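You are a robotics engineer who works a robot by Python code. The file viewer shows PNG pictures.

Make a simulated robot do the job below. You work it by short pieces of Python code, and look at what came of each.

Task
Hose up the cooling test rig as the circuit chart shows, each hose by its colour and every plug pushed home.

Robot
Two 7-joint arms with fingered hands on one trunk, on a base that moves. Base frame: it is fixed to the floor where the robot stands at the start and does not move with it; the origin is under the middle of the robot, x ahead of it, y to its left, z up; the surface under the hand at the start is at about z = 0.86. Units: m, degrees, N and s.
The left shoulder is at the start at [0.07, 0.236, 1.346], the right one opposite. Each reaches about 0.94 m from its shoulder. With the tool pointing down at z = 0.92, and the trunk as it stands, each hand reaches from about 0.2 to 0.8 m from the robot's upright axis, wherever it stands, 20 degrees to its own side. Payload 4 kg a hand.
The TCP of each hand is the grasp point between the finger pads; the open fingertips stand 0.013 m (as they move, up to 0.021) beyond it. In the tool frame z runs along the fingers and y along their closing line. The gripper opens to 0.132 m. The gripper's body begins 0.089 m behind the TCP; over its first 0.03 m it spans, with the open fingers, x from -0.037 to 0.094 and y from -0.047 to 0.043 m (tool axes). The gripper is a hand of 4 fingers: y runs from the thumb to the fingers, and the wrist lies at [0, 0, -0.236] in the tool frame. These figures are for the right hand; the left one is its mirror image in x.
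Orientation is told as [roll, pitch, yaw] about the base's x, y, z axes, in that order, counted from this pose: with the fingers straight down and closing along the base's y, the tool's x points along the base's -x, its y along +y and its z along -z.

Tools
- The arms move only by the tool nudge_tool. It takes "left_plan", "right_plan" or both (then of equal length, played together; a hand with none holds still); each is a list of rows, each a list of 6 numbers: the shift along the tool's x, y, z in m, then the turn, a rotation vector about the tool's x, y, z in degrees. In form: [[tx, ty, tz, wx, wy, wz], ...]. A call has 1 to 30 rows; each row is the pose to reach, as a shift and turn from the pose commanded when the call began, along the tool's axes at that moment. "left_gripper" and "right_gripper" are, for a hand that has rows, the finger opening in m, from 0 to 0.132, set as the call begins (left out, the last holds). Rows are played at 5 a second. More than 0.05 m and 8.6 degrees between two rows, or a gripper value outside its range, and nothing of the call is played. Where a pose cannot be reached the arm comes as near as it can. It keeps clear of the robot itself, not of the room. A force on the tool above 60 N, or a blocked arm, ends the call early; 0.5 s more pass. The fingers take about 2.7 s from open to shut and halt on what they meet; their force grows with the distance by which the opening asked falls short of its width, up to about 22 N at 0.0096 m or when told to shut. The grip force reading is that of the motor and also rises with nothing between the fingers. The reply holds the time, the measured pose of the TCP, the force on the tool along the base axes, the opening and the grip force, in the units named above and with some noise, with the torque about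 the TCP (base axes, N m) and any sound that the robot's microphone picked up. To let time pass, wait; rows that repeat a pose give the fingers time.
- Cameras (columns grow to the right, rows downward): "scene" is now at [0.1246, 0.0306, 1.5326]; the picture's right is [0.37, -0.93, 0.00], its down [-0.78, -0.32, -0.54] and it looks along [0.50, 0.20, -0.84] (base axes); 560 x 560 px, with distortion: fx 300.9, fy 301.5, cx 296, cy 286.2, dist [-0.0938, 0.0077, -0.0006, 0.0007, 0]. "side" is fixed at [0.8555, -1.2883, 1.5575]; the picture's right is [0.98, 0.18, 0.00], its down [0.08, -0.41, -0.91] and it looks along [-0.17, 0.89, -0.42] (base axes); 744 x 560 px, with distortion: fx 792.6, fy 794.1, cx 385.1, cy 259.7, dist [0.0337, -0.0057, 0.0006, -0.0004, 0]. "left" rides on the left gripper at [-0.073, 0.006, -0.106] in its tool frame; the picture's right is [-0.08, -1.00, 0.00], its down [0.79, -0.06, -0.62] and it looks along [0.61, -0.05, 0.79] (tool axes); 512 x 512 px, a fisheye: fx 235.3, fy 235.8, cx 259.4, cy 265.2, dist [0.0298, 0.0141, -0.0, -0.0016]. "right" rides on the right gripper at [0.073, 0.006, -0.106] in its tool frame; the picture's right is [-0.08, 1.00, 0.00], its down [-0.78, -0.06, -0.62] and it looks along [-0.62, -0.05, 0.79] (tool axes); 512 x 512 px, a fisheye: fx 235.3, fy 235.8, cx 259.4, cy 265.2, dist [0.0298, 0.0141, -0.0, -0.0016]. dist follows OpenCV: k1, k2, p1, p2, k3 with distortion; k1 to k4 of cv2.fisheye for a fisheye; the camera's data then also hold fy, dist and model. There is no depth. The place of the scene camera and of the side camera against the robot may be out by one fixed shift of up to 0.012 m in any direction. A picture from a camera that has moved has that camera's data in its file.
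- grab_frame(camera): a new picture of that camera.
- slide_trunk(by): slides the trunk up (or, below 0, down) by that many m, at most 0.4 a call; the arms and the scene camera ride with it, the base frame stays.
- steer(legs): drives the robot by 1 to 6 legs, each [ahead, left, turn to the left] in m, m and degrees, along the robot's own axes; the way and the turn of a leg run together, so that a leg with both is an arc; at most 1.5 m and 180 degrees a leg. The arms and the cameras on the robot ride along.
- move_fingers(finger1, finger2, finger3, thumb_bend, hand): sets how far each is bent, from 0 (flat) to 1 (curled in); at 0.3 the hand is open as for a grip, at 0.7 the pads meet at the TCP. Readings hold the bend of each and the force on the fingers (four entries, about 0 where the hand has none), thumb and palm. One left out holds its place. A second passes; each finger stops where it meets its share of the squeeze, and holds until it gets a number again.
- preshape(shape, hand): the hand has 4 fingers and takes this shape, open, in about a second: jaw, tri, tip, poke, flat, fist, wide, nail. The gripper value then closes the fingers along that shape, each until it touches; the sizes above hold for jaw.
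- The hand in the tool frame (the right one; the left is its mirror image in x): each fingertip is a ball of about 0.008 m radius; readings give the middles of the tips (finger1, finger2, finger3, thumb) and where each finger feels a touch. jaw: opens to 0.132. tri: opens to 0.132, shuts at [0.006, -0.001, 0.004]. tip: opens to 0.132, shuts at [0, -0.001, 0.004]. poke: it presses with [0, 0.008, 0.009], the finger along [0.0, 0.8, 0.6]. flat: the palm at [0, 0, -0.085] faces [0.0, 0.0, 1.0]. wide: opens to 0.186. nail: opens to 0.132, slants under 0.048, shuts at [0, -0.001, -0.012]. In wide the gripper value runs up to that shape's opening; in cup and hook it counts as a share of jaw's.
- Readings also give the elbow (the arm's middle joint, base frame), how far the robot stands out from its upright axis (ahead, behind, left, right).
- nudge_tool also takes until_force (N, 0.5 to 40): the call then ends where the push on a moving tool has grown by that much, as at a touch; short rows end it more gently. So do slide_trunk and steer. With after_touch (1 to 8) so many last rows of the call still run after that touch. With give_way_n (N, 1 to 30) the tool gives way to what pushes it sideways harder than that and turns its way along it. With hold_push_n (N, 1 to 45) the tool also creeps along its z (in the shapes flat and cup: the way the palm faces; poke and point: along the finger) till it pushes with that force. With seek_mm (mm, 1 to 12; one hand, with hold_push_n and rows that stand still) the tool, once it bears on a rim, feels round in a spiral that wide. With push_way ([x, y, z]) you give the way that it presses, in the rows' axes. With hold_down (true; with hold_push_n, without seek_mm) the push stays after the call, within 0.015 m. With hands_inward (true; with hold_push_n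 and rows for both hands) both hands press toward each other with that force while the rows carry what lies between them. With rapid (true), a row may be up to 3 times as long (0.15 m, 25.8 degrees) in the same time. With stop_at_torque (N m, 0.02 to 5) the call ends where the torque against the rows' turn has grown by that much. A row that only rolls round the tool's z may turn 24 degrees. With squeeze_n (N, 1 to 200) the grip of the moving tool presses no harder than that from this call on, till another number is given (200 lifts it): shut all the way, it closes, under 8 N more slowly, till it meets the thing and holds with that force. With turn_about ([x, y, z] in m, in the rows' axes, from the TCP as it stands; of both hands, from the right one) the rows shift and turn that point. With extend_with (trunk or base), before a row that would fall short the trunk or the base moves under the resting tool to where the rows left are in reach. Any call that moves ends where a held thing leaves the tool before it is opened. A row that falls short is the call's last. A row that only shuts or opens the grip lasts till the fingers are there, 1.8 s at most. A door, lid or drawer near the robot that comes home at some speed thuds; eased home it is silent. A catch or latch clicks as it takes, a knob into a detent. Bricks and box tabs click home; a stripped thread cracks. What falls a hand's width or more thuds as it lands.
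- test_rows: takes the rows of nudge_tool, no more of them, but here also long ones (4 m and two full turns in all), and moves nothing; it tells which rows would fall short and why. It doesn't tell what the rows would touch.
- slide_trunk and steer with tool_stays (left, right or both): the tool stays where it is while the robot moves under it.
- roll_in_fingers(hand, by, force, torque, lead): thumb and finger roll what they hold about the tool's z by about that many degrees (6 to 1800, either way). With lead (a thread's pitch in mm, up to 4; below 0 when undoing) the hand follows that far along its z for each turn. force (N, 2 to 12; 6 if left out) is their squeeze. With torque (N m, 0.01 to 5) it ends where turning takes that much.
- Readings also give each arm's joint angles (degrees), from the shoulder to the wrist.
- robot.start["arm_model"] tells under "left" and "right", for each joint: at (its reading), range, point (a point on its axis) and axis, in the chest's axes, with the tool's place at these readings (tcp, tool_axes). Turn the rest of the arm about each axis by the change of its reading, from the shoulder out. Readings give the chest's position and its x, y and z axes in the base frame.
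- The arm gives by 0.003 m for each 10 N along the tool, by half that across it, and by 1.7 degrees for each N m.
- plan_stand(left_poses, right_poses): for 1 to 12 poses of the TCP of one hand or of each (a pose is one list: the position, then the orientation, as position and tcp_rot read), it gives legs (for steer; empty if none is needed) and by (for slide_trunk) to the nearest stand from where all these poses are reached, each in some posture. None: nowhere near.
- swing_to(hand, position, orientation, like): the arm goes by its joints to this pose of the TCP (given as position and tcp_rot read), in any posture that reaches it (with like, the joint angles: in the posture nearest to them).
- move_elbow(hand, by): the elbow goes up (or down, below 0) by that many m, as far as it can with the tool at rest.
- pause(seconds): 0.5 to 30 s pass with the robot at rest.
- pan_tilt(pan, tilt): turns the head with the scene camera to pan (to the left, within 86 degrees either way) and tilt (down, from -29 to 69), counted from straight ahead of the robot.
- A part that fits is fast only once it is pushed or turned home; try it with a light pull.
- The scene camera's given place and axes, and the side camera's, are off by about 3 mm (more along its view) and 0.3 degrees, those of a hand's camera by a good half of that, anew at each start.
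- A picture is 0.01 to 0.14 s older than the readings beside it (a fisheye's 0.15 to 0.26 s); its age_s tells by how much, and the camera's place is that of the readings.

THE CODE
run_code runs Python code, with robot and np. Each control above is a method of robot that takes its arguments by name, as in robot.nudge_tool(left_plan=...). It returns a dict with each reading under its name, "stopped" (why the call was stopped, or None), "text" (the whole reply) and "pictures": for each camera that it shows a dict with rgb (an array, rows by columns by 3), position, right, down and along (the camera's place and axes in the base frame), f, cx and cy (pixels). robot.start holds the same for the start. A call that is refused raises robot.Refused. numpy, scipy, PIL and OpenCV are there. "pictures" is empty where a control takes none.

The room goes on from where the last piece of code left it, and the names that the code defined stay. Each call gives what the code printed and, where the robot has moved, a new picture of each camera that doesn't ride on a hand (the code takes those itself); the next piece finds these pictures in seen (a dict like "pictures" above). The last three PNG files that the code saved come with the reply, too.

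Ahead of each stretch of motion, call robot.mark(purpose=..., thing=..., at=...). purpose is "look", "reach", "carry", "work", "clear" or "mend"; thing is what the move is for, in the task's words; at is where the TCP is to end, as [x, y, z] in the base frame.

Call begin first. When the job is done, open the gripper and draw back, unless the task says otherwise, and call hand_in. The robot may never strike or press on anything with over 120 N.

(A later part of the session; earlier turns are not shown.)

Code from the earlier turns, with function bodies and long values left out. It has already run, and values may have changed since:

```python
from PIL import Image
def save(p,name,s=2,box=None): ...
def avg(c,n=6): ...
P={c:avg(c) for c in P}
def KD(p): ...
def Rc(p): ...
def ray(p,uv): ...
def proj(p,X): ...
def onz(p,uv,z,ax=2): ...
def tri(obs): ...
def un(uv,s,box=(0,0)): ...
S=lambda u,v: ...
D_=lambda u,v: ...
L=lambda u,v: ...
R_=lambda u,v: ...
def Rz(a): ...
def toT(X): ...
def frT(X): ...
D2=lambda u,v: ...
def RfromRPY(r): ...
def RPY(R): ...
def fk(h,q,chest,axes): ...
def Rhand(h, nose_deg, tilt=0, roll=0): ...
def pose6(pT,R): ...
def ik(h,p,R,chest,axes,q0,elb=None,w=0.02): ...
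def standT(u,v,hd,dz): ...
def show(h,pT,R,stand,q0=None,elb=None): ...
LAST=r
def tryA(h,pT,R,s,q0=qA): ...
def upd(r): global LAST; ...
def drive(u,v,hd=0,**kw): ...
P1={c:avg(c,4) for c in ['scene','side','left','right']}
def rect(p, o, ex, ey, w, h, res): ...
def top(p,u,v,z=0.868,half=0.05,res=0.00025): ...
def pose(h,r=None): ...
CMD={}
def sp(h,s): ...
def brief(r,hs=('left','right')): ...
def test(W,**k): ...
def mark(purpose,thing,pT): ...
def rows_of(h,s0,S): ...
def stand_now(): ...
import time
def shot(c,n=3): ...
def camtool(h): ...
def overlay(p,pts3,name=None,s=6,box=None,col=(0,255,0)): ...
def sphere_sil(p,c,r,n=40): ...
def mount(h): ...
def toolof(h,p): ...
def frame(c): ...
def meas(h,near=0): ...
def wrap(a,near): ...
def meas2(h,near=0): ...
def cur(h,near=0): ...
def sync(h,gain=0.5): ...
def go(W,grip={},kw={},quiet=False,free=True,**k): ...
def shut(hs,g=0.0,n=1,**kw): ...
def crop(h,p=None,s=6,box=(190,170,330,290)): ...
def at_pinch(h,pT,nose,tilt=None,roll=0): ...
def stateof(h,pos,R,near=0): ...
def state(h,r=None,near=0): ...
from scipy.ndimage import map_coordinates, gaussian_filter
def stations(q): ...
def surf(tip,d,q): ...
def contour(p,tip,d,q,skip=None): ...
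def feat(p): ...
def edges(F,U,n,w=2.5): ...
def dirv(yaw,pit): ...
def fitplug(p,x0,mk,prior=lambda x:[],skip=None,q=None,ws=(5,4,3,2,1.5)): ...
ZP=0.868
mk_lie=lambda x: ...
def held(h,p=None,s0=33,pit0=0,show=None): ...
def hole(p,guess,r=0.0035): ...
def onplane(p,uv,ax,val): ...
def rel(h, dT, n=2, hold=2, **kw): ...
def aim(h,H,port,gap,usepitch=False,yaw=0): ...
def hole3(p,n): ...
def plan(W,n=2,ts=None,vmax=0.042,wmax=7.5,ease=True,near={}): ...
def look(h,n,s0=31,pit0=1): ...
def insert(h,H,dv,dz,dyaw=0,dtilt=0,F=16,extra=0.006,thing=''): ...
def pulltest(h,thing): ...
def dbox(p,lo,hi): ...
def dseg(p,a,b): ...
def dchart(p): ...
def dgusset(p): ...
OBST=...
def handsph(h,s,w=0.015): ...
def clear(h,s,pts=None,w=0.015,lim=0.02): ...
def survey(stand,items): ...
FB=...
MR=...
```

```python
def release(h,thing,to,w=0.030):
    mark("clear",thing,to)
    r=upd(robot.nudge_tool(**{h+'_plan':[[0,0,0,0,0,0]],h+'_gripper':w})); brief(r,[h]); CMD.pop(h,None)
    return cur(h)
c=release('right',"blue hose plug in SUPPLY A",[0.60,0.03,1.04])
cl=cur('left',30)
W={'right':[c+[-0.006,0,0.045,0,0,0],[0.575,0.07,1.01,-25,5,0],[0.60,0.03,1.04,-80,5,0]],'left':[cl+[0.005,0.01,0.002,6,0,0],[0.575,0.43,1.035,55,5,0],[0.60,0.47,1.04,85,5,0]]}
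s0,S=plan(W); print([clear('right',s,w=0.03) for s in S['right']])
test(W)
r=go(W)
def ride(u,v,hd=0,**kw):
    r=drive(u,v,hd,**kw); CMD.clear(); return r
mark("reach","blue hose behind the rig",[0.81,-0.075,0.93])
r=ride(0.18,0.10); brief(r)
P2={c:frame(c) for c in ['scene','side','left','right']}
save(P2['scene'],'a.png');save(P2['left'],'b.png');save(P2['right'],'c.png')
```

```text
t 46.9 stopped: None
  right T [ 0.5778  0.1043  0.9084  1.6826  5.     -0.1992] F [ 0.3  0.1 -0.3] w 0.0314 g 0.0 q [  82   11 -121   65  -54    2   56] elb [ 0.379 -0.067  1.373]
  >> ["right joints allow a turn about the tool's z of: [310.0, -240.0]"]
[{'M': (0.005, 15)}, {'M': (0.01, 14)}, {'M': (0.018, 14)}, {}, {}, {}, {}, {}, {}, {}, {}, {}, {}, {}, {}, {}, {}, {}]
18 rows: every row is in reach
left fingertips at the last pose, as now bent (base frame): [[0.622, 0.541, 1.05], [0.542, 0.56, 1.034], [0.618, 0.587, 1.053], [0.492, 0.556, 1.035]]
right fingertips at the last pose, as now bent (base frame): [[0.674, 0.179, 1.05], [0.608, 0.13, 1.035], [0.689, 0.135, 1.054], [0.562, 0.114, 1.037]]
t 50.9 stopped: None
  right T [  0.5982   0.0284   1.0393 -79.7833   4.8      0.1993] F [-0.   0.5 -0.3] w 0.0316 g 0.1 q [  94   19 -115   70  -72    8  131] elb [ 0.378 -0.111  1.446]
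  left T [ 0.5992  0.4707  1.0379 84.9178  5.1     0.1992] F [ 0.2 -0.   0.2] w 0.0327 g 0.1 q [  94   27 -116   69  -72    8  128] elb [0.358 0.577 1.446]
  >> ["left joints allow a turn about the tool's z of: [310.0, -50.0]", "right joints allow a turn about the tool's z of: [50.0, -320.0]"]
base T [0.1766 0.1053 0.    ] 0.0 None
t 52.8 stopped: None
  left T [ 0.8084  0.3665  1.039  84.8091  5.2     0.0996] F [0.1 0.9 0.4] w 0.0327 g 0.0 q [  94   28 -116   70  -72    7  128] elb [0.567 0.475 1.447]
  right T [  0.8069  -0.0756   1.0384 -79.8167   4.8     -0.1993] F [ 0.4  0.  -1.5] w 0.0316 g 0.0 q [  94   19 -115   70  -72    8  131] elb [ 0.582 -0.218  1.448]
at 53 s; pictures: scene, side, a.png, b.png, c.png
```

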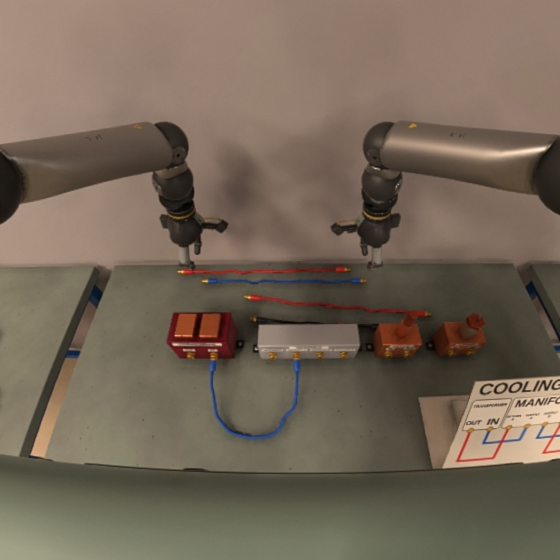

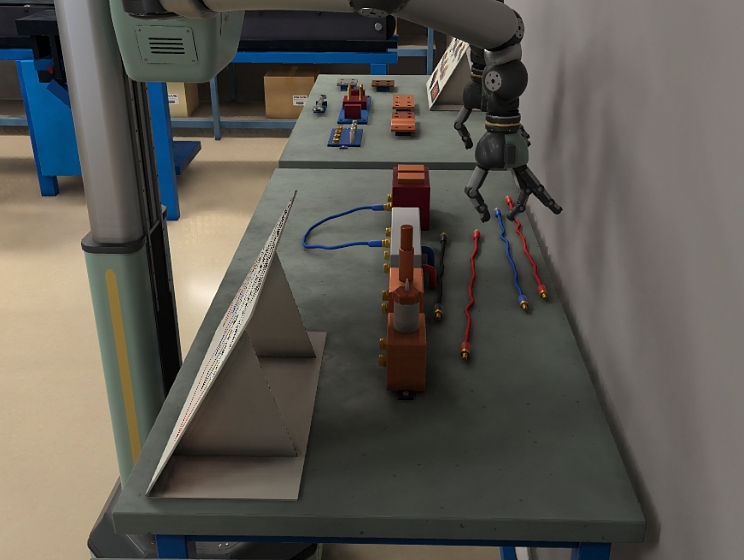

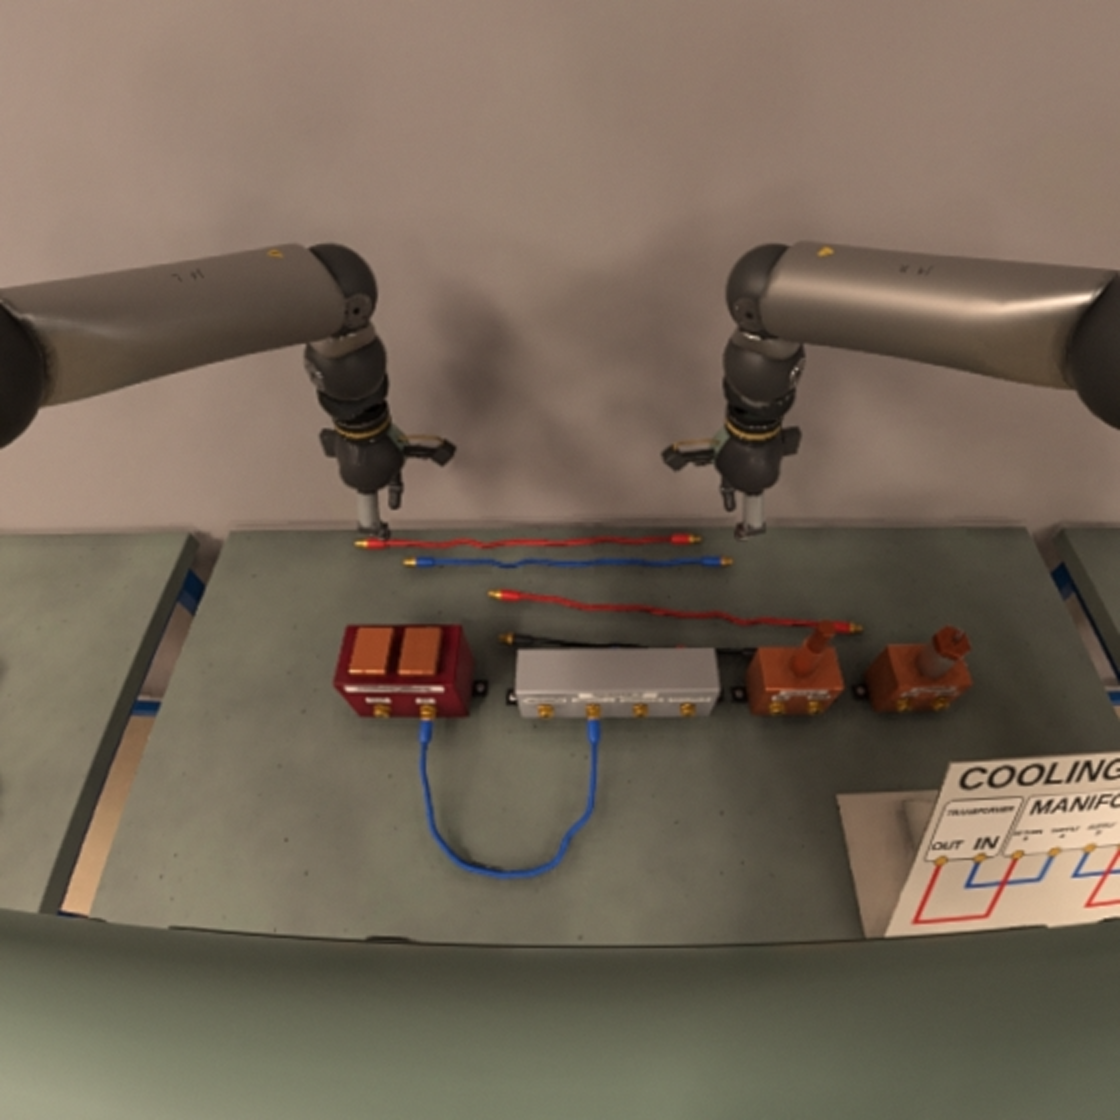

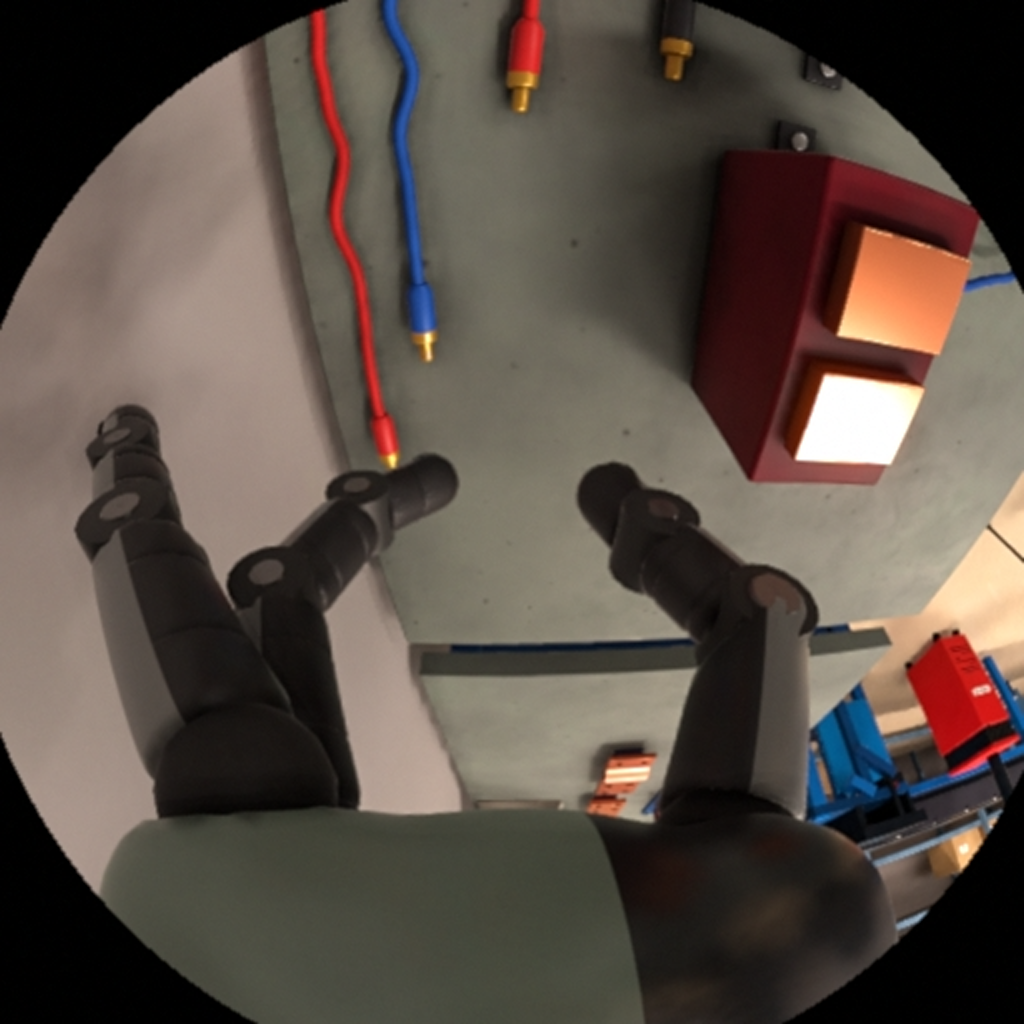

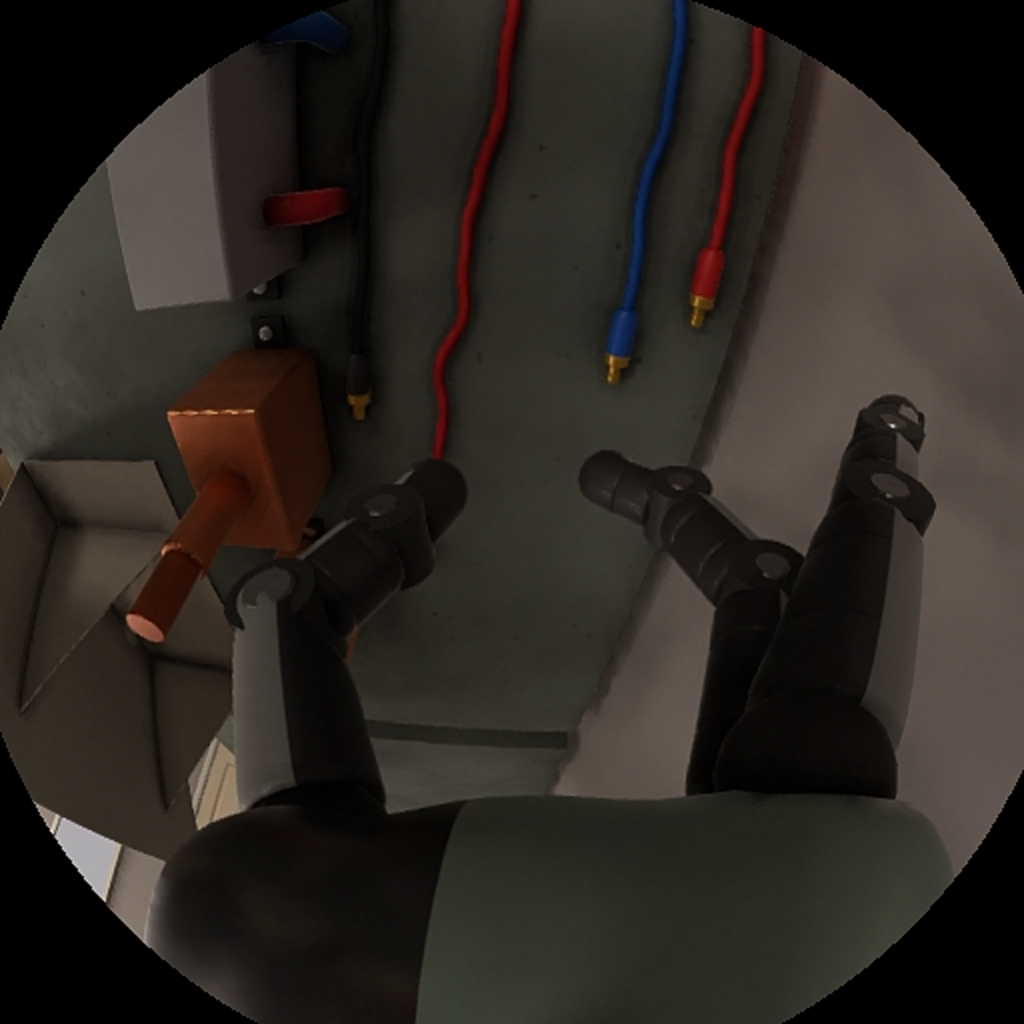

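```python
def lying(p,u,v,yaw,ws=(6,5,4,3,2,1.5)):
    x,rms,pts,_=fitplug(p,[u*1e3,v*1e3,yaw],mk_lie,ws=ws); print('tip',(x[:2]*1e-3).round(4),'yaw',x[2].round(1),'rms',round(rms,2)); return x,pts
def lying_px(p,tip,rear,s=2):
    a=onplane(p,un(tip,s),2,ZP); b=onplane(p,un(rear,s),2,ZP); yaw=np.degrees(np.arctan2(a[1]-b[1],a[0]-b[0]))
    d=(a-b)/np.linalg.norm(a-b); a=a-d*0.001
    return lying(p,a[0],a[1],yaw)
PL={};ims=[]
for k,h,t,b in [('blueL','left',(429,361),(419,283)),('redFL','left',(393,470),(381,415)),('redML','left',(520,111),(530,16)),('blackL','left',(673,79),(680,0)),('blueR','right',(612,383),(626,309)),('redFR','right',(695,328),(714,248)),('blackR','right',(360,418),(359,352))]:
    print(k,end=' '); x,pts=lying_px(P2[h],t,b); PL[k]=x
    c=proj(P2[h],pts).mean(0).round().astype(int); c[1]=max(c[1],35); ims.append(overlay(P2[h],pts,s=6,box=(c[0]-18,c[1]-35,c[0]+18,c[1]+35)))
Image.fromarray(np.hstack(ims)).save('a.png')
def hp(im):
    g=np.log(im.astype(float).mean(2)+5); return gaussian_filter(g,2)-gaussian_filter(g,10)
for pa,pb,reg in [(P2['left'],P2['scene'],(0.33,1.08,0.2,0.18)),(P2['right'],P2['scene'],(0.12,1.05,0.2,0.16)),(P['scene'],P1['scene'],(0.75,1.2,0.3,0.28))]:
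    cs=[]
    us=np.arange(0.93,1.02,0.005)
    for u in us:
        a,b=[hp(rect(p,[u,reg[0],reg[1]],[0,-1,0],[0,0,-1],reg[2],reg[3],0.002)) for p in (pa,pb)]
        cs.append(np.corrcoef(a.ravel(),b.ravel())[0,1])
    print(us[np.argmax(cs)],np.round(cs,2))
Image.fromarray(np.vstack([np.hstack([rect(p,[0.9715,0.55,1.15],[0,-1,0],[0,0,-1],0.8,0.32,0.001) for p in ps]) for ps in [(P2['left'],P2['right']),(P2['scene'],P2['side'])]])).save('b.png')
```

```text
blueL tip [0.8655 0.3942] yaw 89.7 rms 0.36
redFL tip [0.9012 0.4793] yaw 91.4 rms 0.33
redML tip [0.807  0.2548] yaw 83.0 rms 0.36
blackL tip [0.7308 0.2319] yaw 86.8 rms 0.52
blueR tip [ 0.8691 -0.1132] yaw -90.8 rms 0.32
redFR tip [ 0.9128 -0.0678] yaw -89.8 rms 0.3
blackR tip [ 0.7064 -0.1533] yaw -94.9 rms 0.65
0.9850000000000001 [-0.11 -0.08 -0.05 -0.02  0.01  0.03  0.05  0.06  0.07  0.08  0.08  0.08  0.08  0.07  0.07  0.06  0.05  0.05]
0.9650000000000001 [0.15 0.15 0.15 0.16 0.16 0.17 0.17 0.18 0.17 0.17 0.17 0.16 0.15 0.14 0.13 0.12 0.11 0.1 ]
0.9950000000000001 [ 0.05  0.04  0.02  0.01 -0.01 -0.02 -0.04 -0.05 -0.05 -0.03 -0.    0.03  0.05  0.06  0.05  0.05  0.04  0.03]
at 53 s; pictures: a.png, b.png
```

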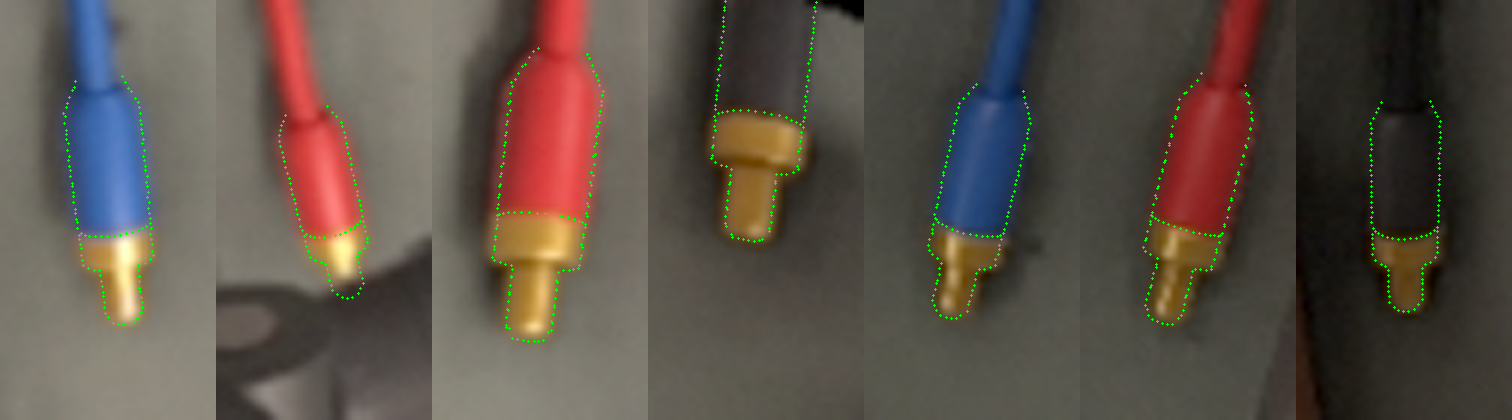

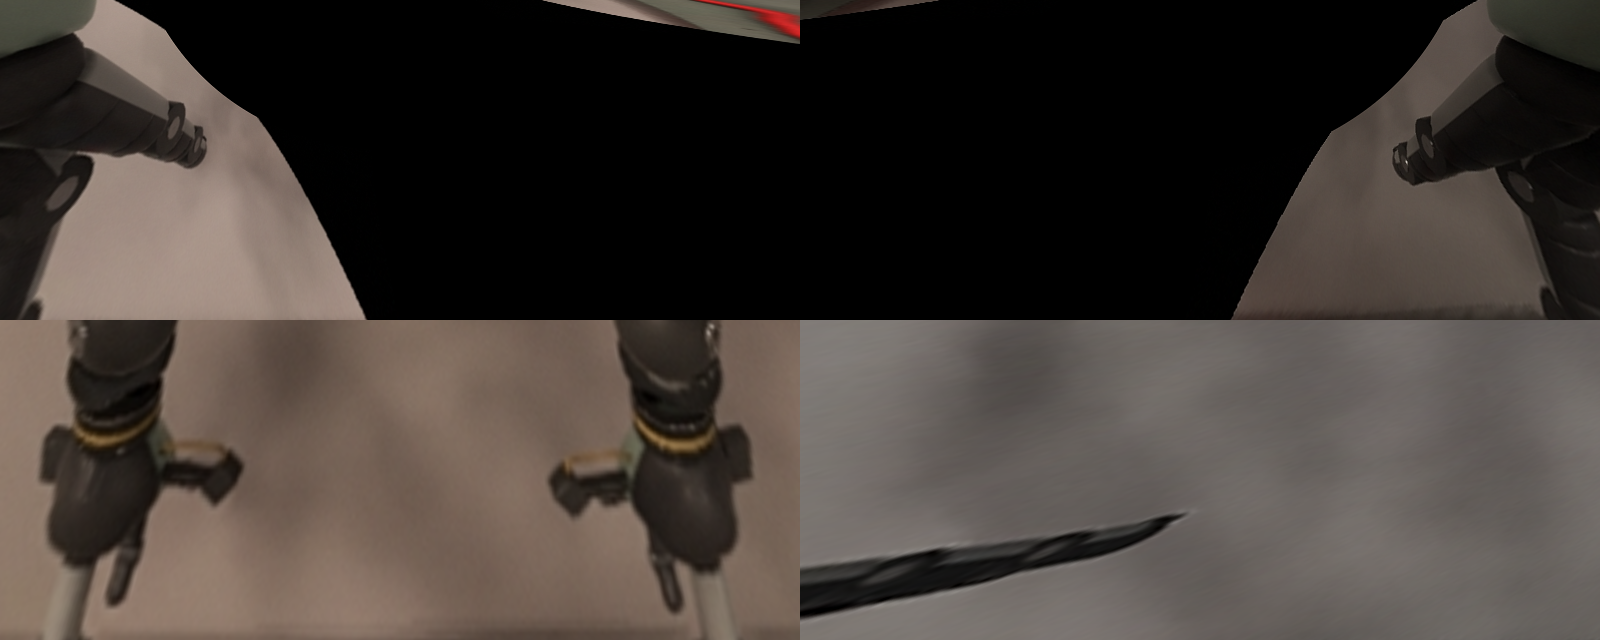

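```python
def hp(im):
    g=np.log(im.astype(float).mean(2)+5); return gaussian_filter(g,4)-gaussian_filter(g,25)
for pa,pb,reg in [(P2['side'],P2['scene'],(0.30,1.25,0.28,0.24)),(P['side'],P['scene'],(0.65,1.2,0.5,0.25))]:
    us=np.arange(0.94,0.985,0.002); cs=[]
    for u in us:
        a,b=[hp(rect(p,[u,reg[0],reg[1]],[0,-1,0],[0,0,-1],reg[2],reg[3],0.002)) for p in (pa,pb)]
        cs.append(np.corrcoef(a.ravel(),b.ravel())[0,1])
    print(us[np.argmax(cs)],np.round(cs,2))
ims=[]
for k in ['redFL','redFR','blueL','blueR','redML','blackR']:
    x=PL[k]; X=frT([x[0]*1e-3,x[1]*1e-3,ZP]); d=dirv(x[2],0)
    row=[]
    for cam in ['side','scene']:
        c=proj(P2[cam],X-d*0.025).round().astype(int); row.append(overlay(P2[cam],[X-d*s for s in (0,0.014,0.021,0.05)],s=8,box=(c[0]-16,c[1]-16,c[0]+16,c[1]+16)))
    ims.append(np.vstack(row))
Image.fromarray(np.hstack(ims)).save('a.png')
print('table back edge (hand cams)',[onplane(P2['right'],un(q,2),2,0.8605).round(4) for q in [(800,55),(752,268),(700,428)]],[onplane(P2['left'],un(q,2),2,0.8605).round(4) for q in [(263,45),(303,275),(343,455)]])
print('table back edge (side)',[onplane(P['side'],un(q,2),2,0.8605).round(4) for q in [(1288,1040),(1021,342)]])
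print('M back/U back (right cam)',onplane(P2['right'],un((304,263),2),2,0.8605),onplane(P2['right'],un((313,349),2),2,0.8605),onplane(P2['right'],un((257,411),2),2,0.941),onplane(P2['right'],un((168,412),2),2,0.941),onplane(P2['right'],un((146,626),2),2,1.045))
save(P2['right'],'b.png',5,(330,0,450,240))
```

```text
0.958 [-0.29 -0.18 -0.03  0.15  0.35  0.54  0.72  0.85  0.94  0.94  0.87  0.74  0.58  0.4   0.25  0.13  0.04 -0.02 -0.07 -0.12 -0.15 -0.19 -0.21]
0.968 [0.04 0.04 0.05 0.05 0.07 0.09 0.11 0.12 0.14 0.17 0.2  0.21 0.22 0.22 0.22 0.22 0.21 0.19 0.15 0.11 0.08 0.07 0.07]
table back edge (hand cams) [array([0.941 , 0.1077, 0.8605]), array([ 0.944 , -0.0247,  0.8605]), array([ 0.9439, -0.1415,  0.8605])] [array([0.9401, 0.1958, 0.8605]), array([0.9376, 0.3339, 0.8605]), array([0.9402, 0.4669, 0.8605])]
table back edge (side) [array([ 0.9384, -0.6421,  0.8605]), array([0.9306, 0.7099, 0.8605])]
M back/U back (right cam) [ 0.6767 -0.0503  0.8605] [ 0.677  -0.107   0.8605] [ 0.6751 -0.1087  0.941 ] [ 0.616  -0.1092  0.941 ] [ 0.6457 -0.158   1.045 ]
at 53 s; pictures: a.png, b.png
```

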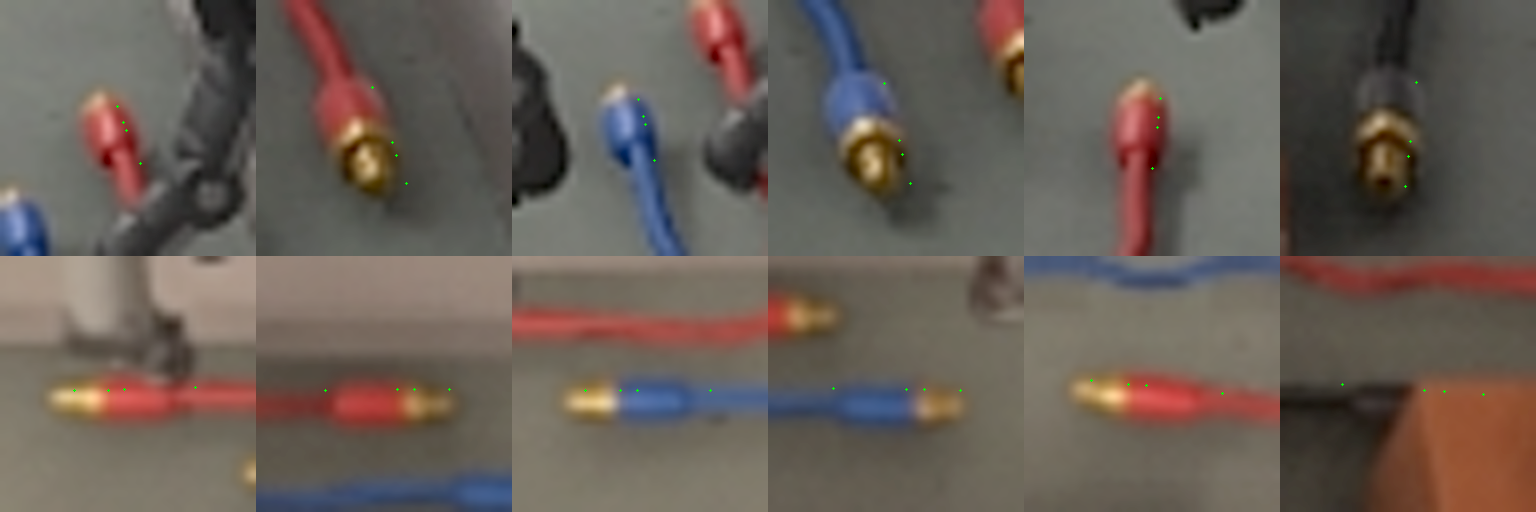

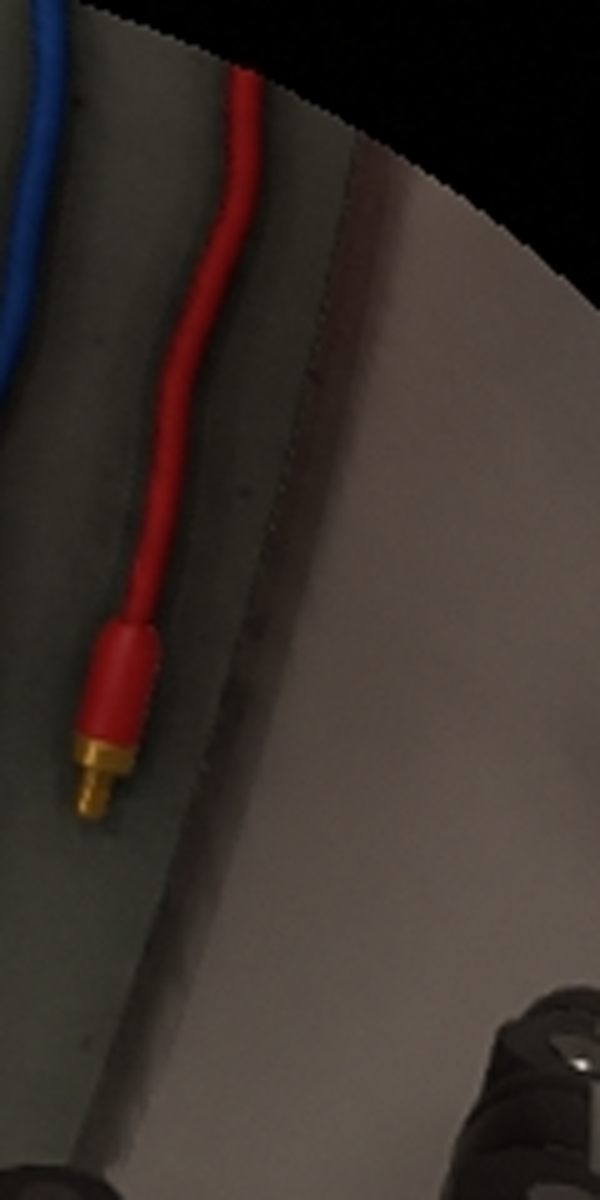

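```python
OBST['wall']=lambda p:0.963-p[:,0]
mark("reach","blue hose behind the rig",[0.81,-0.075,0.93])
r=upd(robot.slide_trunk(by=-0.105)); CMD.clear(); brief(r)
time.sleep(0.3)
P3={c:frame(c) for c in ['left','right']}
ims=[]
for k,h in [('blueL','left'),('blueR','right'),('redFL','left'),('redFR','right'),('blackR','right')]:
    x=PL[k]; print(k,end=' '); x,pts=lying(P3[h],x[0]*1e-3,x[1]*1e-3,x[2]); PL[k+'2']=x
    c=proj(P3[h],pts).mean(0).round().astype(int); ims.append(overlay(P3[h],pts,s=5,box=(c[0]-30,c[1]-50,c[0]+30,c[1]+50)))
Image.fromarray(np.hstack(ims)).save('a.png'); save(P3['left'],'b.png'); save(P3['right'],'c.png')
```

```text
t 54.6 stopped: None
  left T [ 0.8073  0.3671  0.9351 84.7089  5.1     0.0996] F [-0.6  0.8  0.1] w 0.0327 g 0.0 q [  94   27 -116   69  -72    8  128] elb [0.563 0.475 1.346]
  right T [  0.8055  -0.0743   0.9366 -79.8087   5.      -0.0996] F [ 0.6 -0.6 -0.6] w 0.0316 g 0.1 q [  94   18 -115   69  -72    8  131] elb [ 0.583 -0.215  1.346]
blueL tip [0.8581 0.3984] yaw 90.7 rms 0.34
blueR tip [ 0.8623 -0.109 ] yaw -88.5 rms 0.39
redFL tip [0.893  0.4825] yaw 97.8 rms 0.59
redFR tip [ 0.9054 -0.0635] yaw -88.0 rms 0.32
blackR tip [ 0.6988 -0.1482] yaw -96.3 rms 0.7
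at 55 s; pictures: scene, side, a.png, b.png, c.png
```

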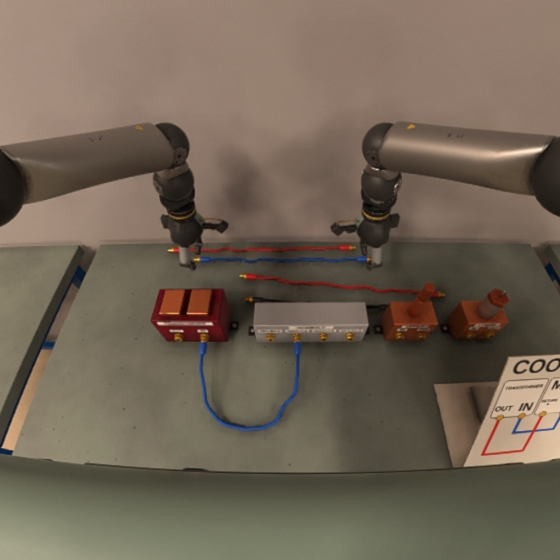

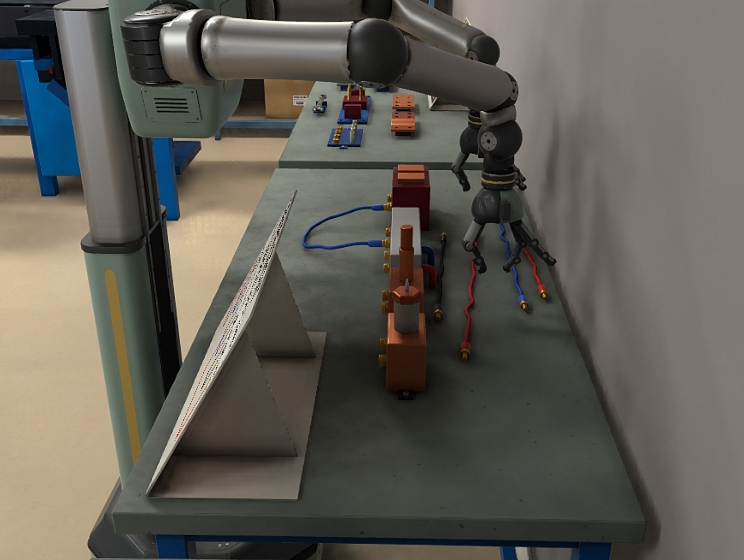

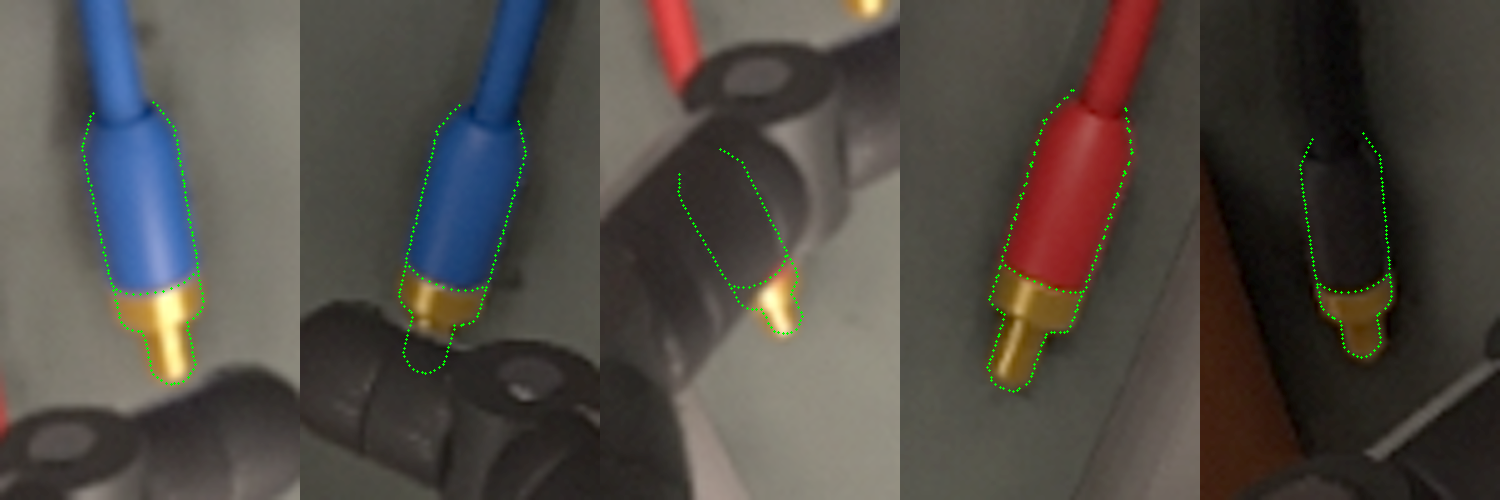

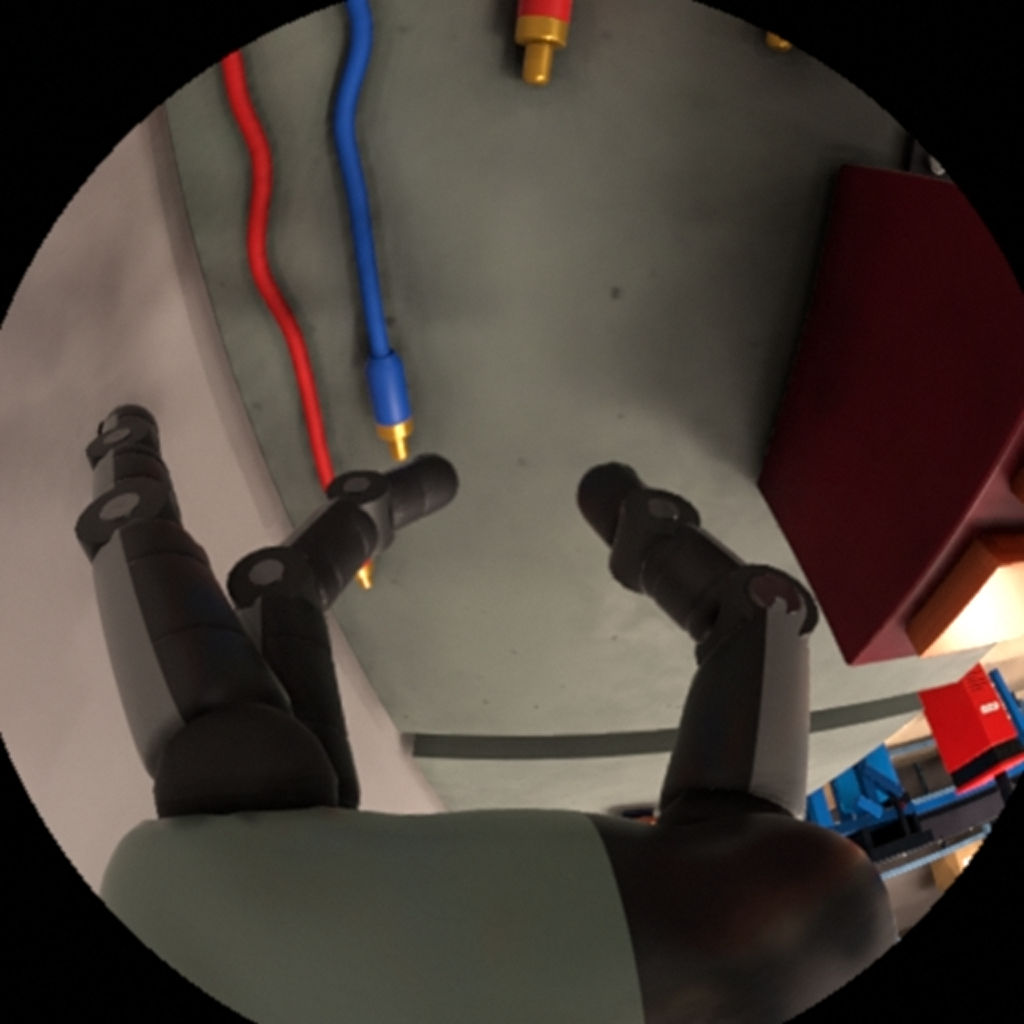

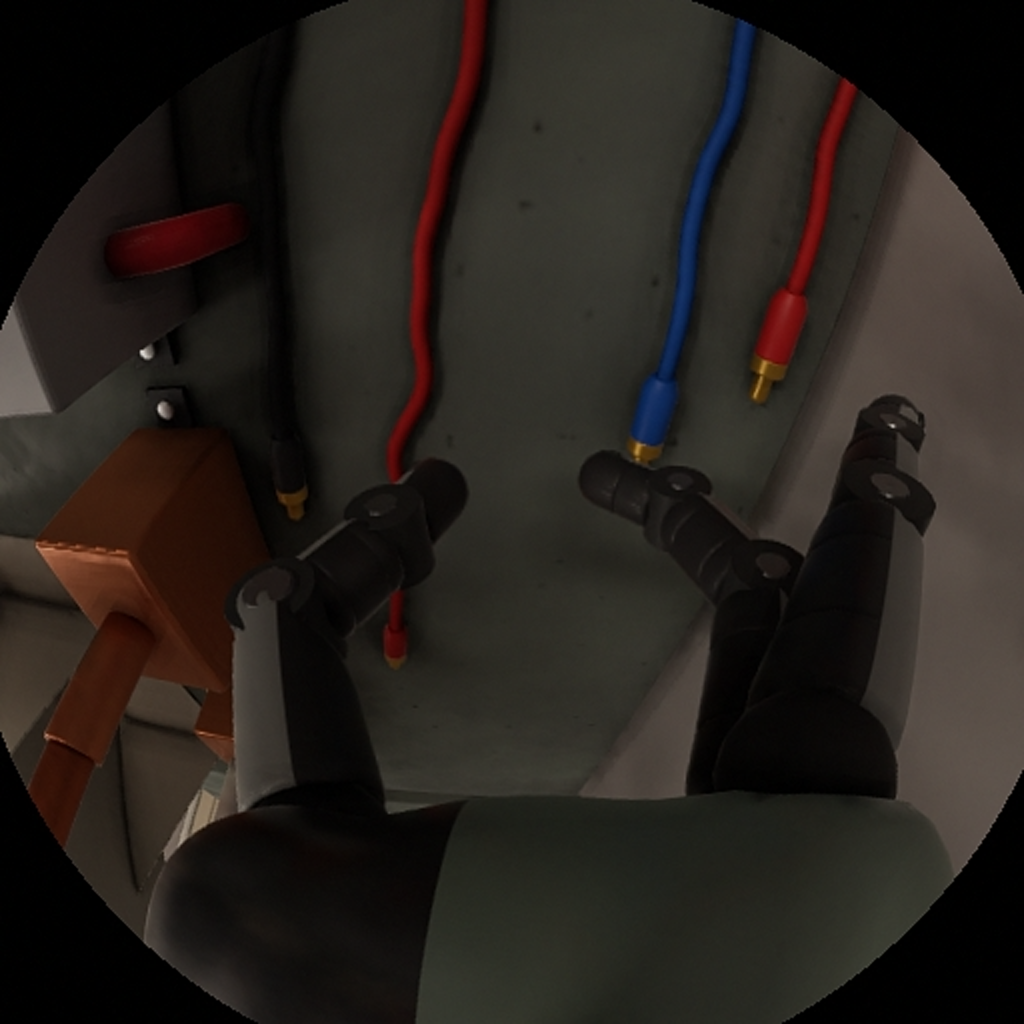

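```python
def settle():
    upd(robot.pause(seconds=0.5))
settle(); brief(LAST)
P3={c:frame(c) for c in ['left','right']}
for k,h in [('blueL','left'),('blueR','right'),('redFR','right'),('blackR','right')]:
    x=PL[k+'2']; print(k,end=' '); x,pts=lying(P3[h],x[0]*1e-3,x[1]*1e-3,x[2]); PL[k]=x
print('table back edge',[onplane(P3['right'],un(q,2),2,0.8605).round(4) for q in [(898,130),(850,270),(757,510)]],[onplane(P3['left'],un(q,2),2,0.8605).round(4) for q in [(166,108),(220,330),(285,510)]])
save(P3['right'],'a.png',4,(330,30,480,280))
```

```text
t 55.1 stopped: None
  left T [ 0.8078  0.3681  0.9337 84.6178  5.1     0.1992] F [ 0.  -1.  -0.1] w 0.0327 g 0.0 q [  94   27 -116   69  -72    8  128] elb [0.563 0.475 1.346]
  right T [  0.8042  -0.0757   0.9358 -79.8087   5.      -0.0996] F [-0.7 -0.5  0.1] w 0.0316 g 0.1 q [  94   18 -116   69  -72    8  131] elb [ 0.582 -0.214  1.345]
blueL tip [0.8596 0.3968] yaw 90.6 rms 0.37
blueR tip [ 0.8633 -0.1099] yaw -89.3 rms 0.37
redFR tip [ 0.9067 -0.0644] yaw -88.6 rms 0.33
blackR tip [ 0.7001 -0.1496] yaw -94.3 rms 0.54
table back edge [array([0.9352, 0.0608, 0.8605]), array([ 0.9331, -0.0005,  0.8605]), array([ 0.9392, -0.1286,  0.8605])] [array([0.9309, 0.2401, 0.8605]), array([0.9307, 0.3318, 0.8605]), array([0.9311, 0.4305, 0.8605])]
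at 55 s; pictures: scene, side, a.png
```

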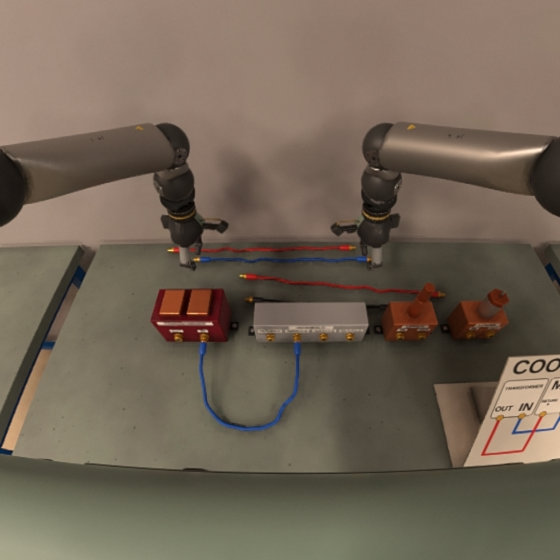

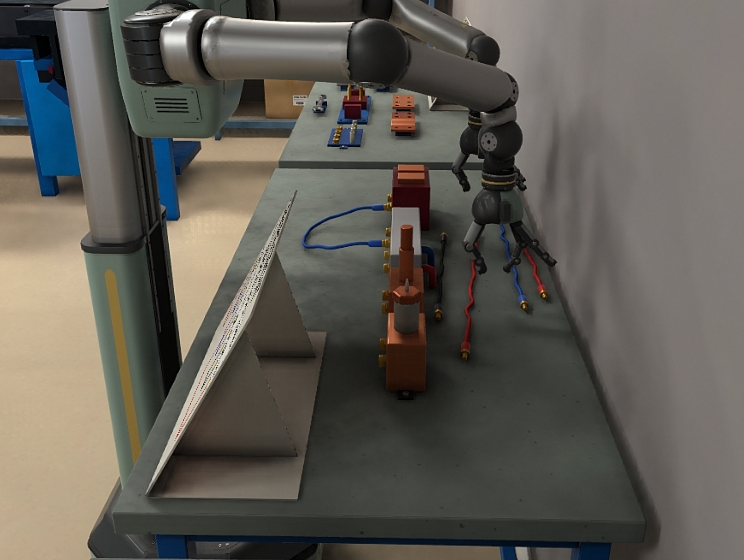

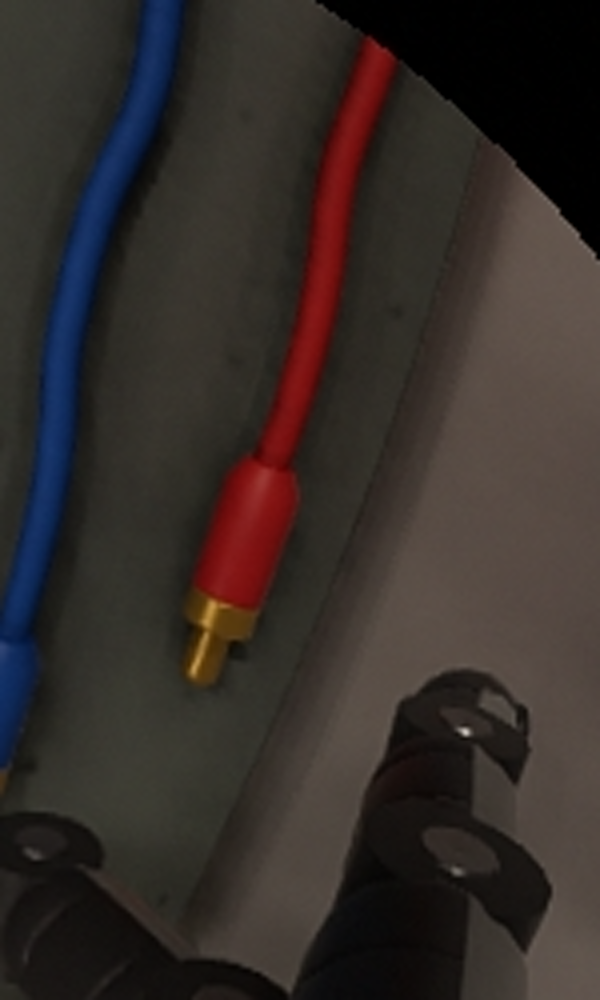

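```python
OBST['wall']=lambda p:0.956-p[:,0]
def tcp_at(h,u,v,nose,z,tilt=None):
    s=at_pinch(h,[u,v,0.868],nose,tilt); s[2]=z; return s
def touchdown(W,zend=0.870):
    W2={h:[np.r_[W[h][:2],zend,W[h][3:]]] for h in W}
    r=go(W2,n=5,ease=False,kw=dict(until_force=2.0),free=False)
    for h in W: print('  ',h,meas(h,W[h][3]).round(4))
    return r
A={'left':tcp_at('left',0.835,0.363,90,0.882),'right':tcp_at('right',0.839,-0.076,-90,0.882)}
W={h:[np.r_[A[h][:2],0.905,A[h][3:]],A[h]] for h in A}
test(W)
mark("reach","blue hose behind the rig, both plugs",A['right'])
r=go(W,grip={'left':0.074,'right':0.074},n=9)
P4={c:frame(c) for c in ['left','right']}
save(P4['left'],'a.png');save(P4['right'],'b.png');save(frame('side'),'c.png',6,(440,170,600,320))
```

```text
3 rows: every row is in reach
left fingertips at the last pose, as now bent (base frame): [[0.874, 0.481, 0.894], [0.792, 0.492, 0.878], [0.866, 0.526, 0.897], [0.743, 0.484, 0.879]]
right fingertips at the last pose, as now bent (base frame): [[0.935, 0.096, 0.888], [0.864, 0.06, 0.876], [0.943, 0.051, 0.892], [0.817, 0.053, 0.878]]
t 57.2 stopped: None
  left T [ 0.836   0.3611  0.8831 90.1     4.9     0.    ] F [ 0.2 -0.4 -0.8] w 0.0738 g 0.1 q [  87   19 -117   52  -69   10  126] elb [0.58  0.425 1.3  ]
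  right T [  0.8393  -0.0752   0.8798 -90.1171   4.9     -0.1993] F [-0.6 -0.7 -1. ] w 0.0726 g 0.0 q [  86    9 -118   46  -69   12  130] elb [ 0.592 -0.159  1.295]
  >> ["left joints allow a turn about the tool's z of: [310.0, -60.0]", "right joints allow a turn about the tool's z of: [50.0, -320.0]"]
at 57 s; pictures: scene, side, a.png, b.png, c.png
```

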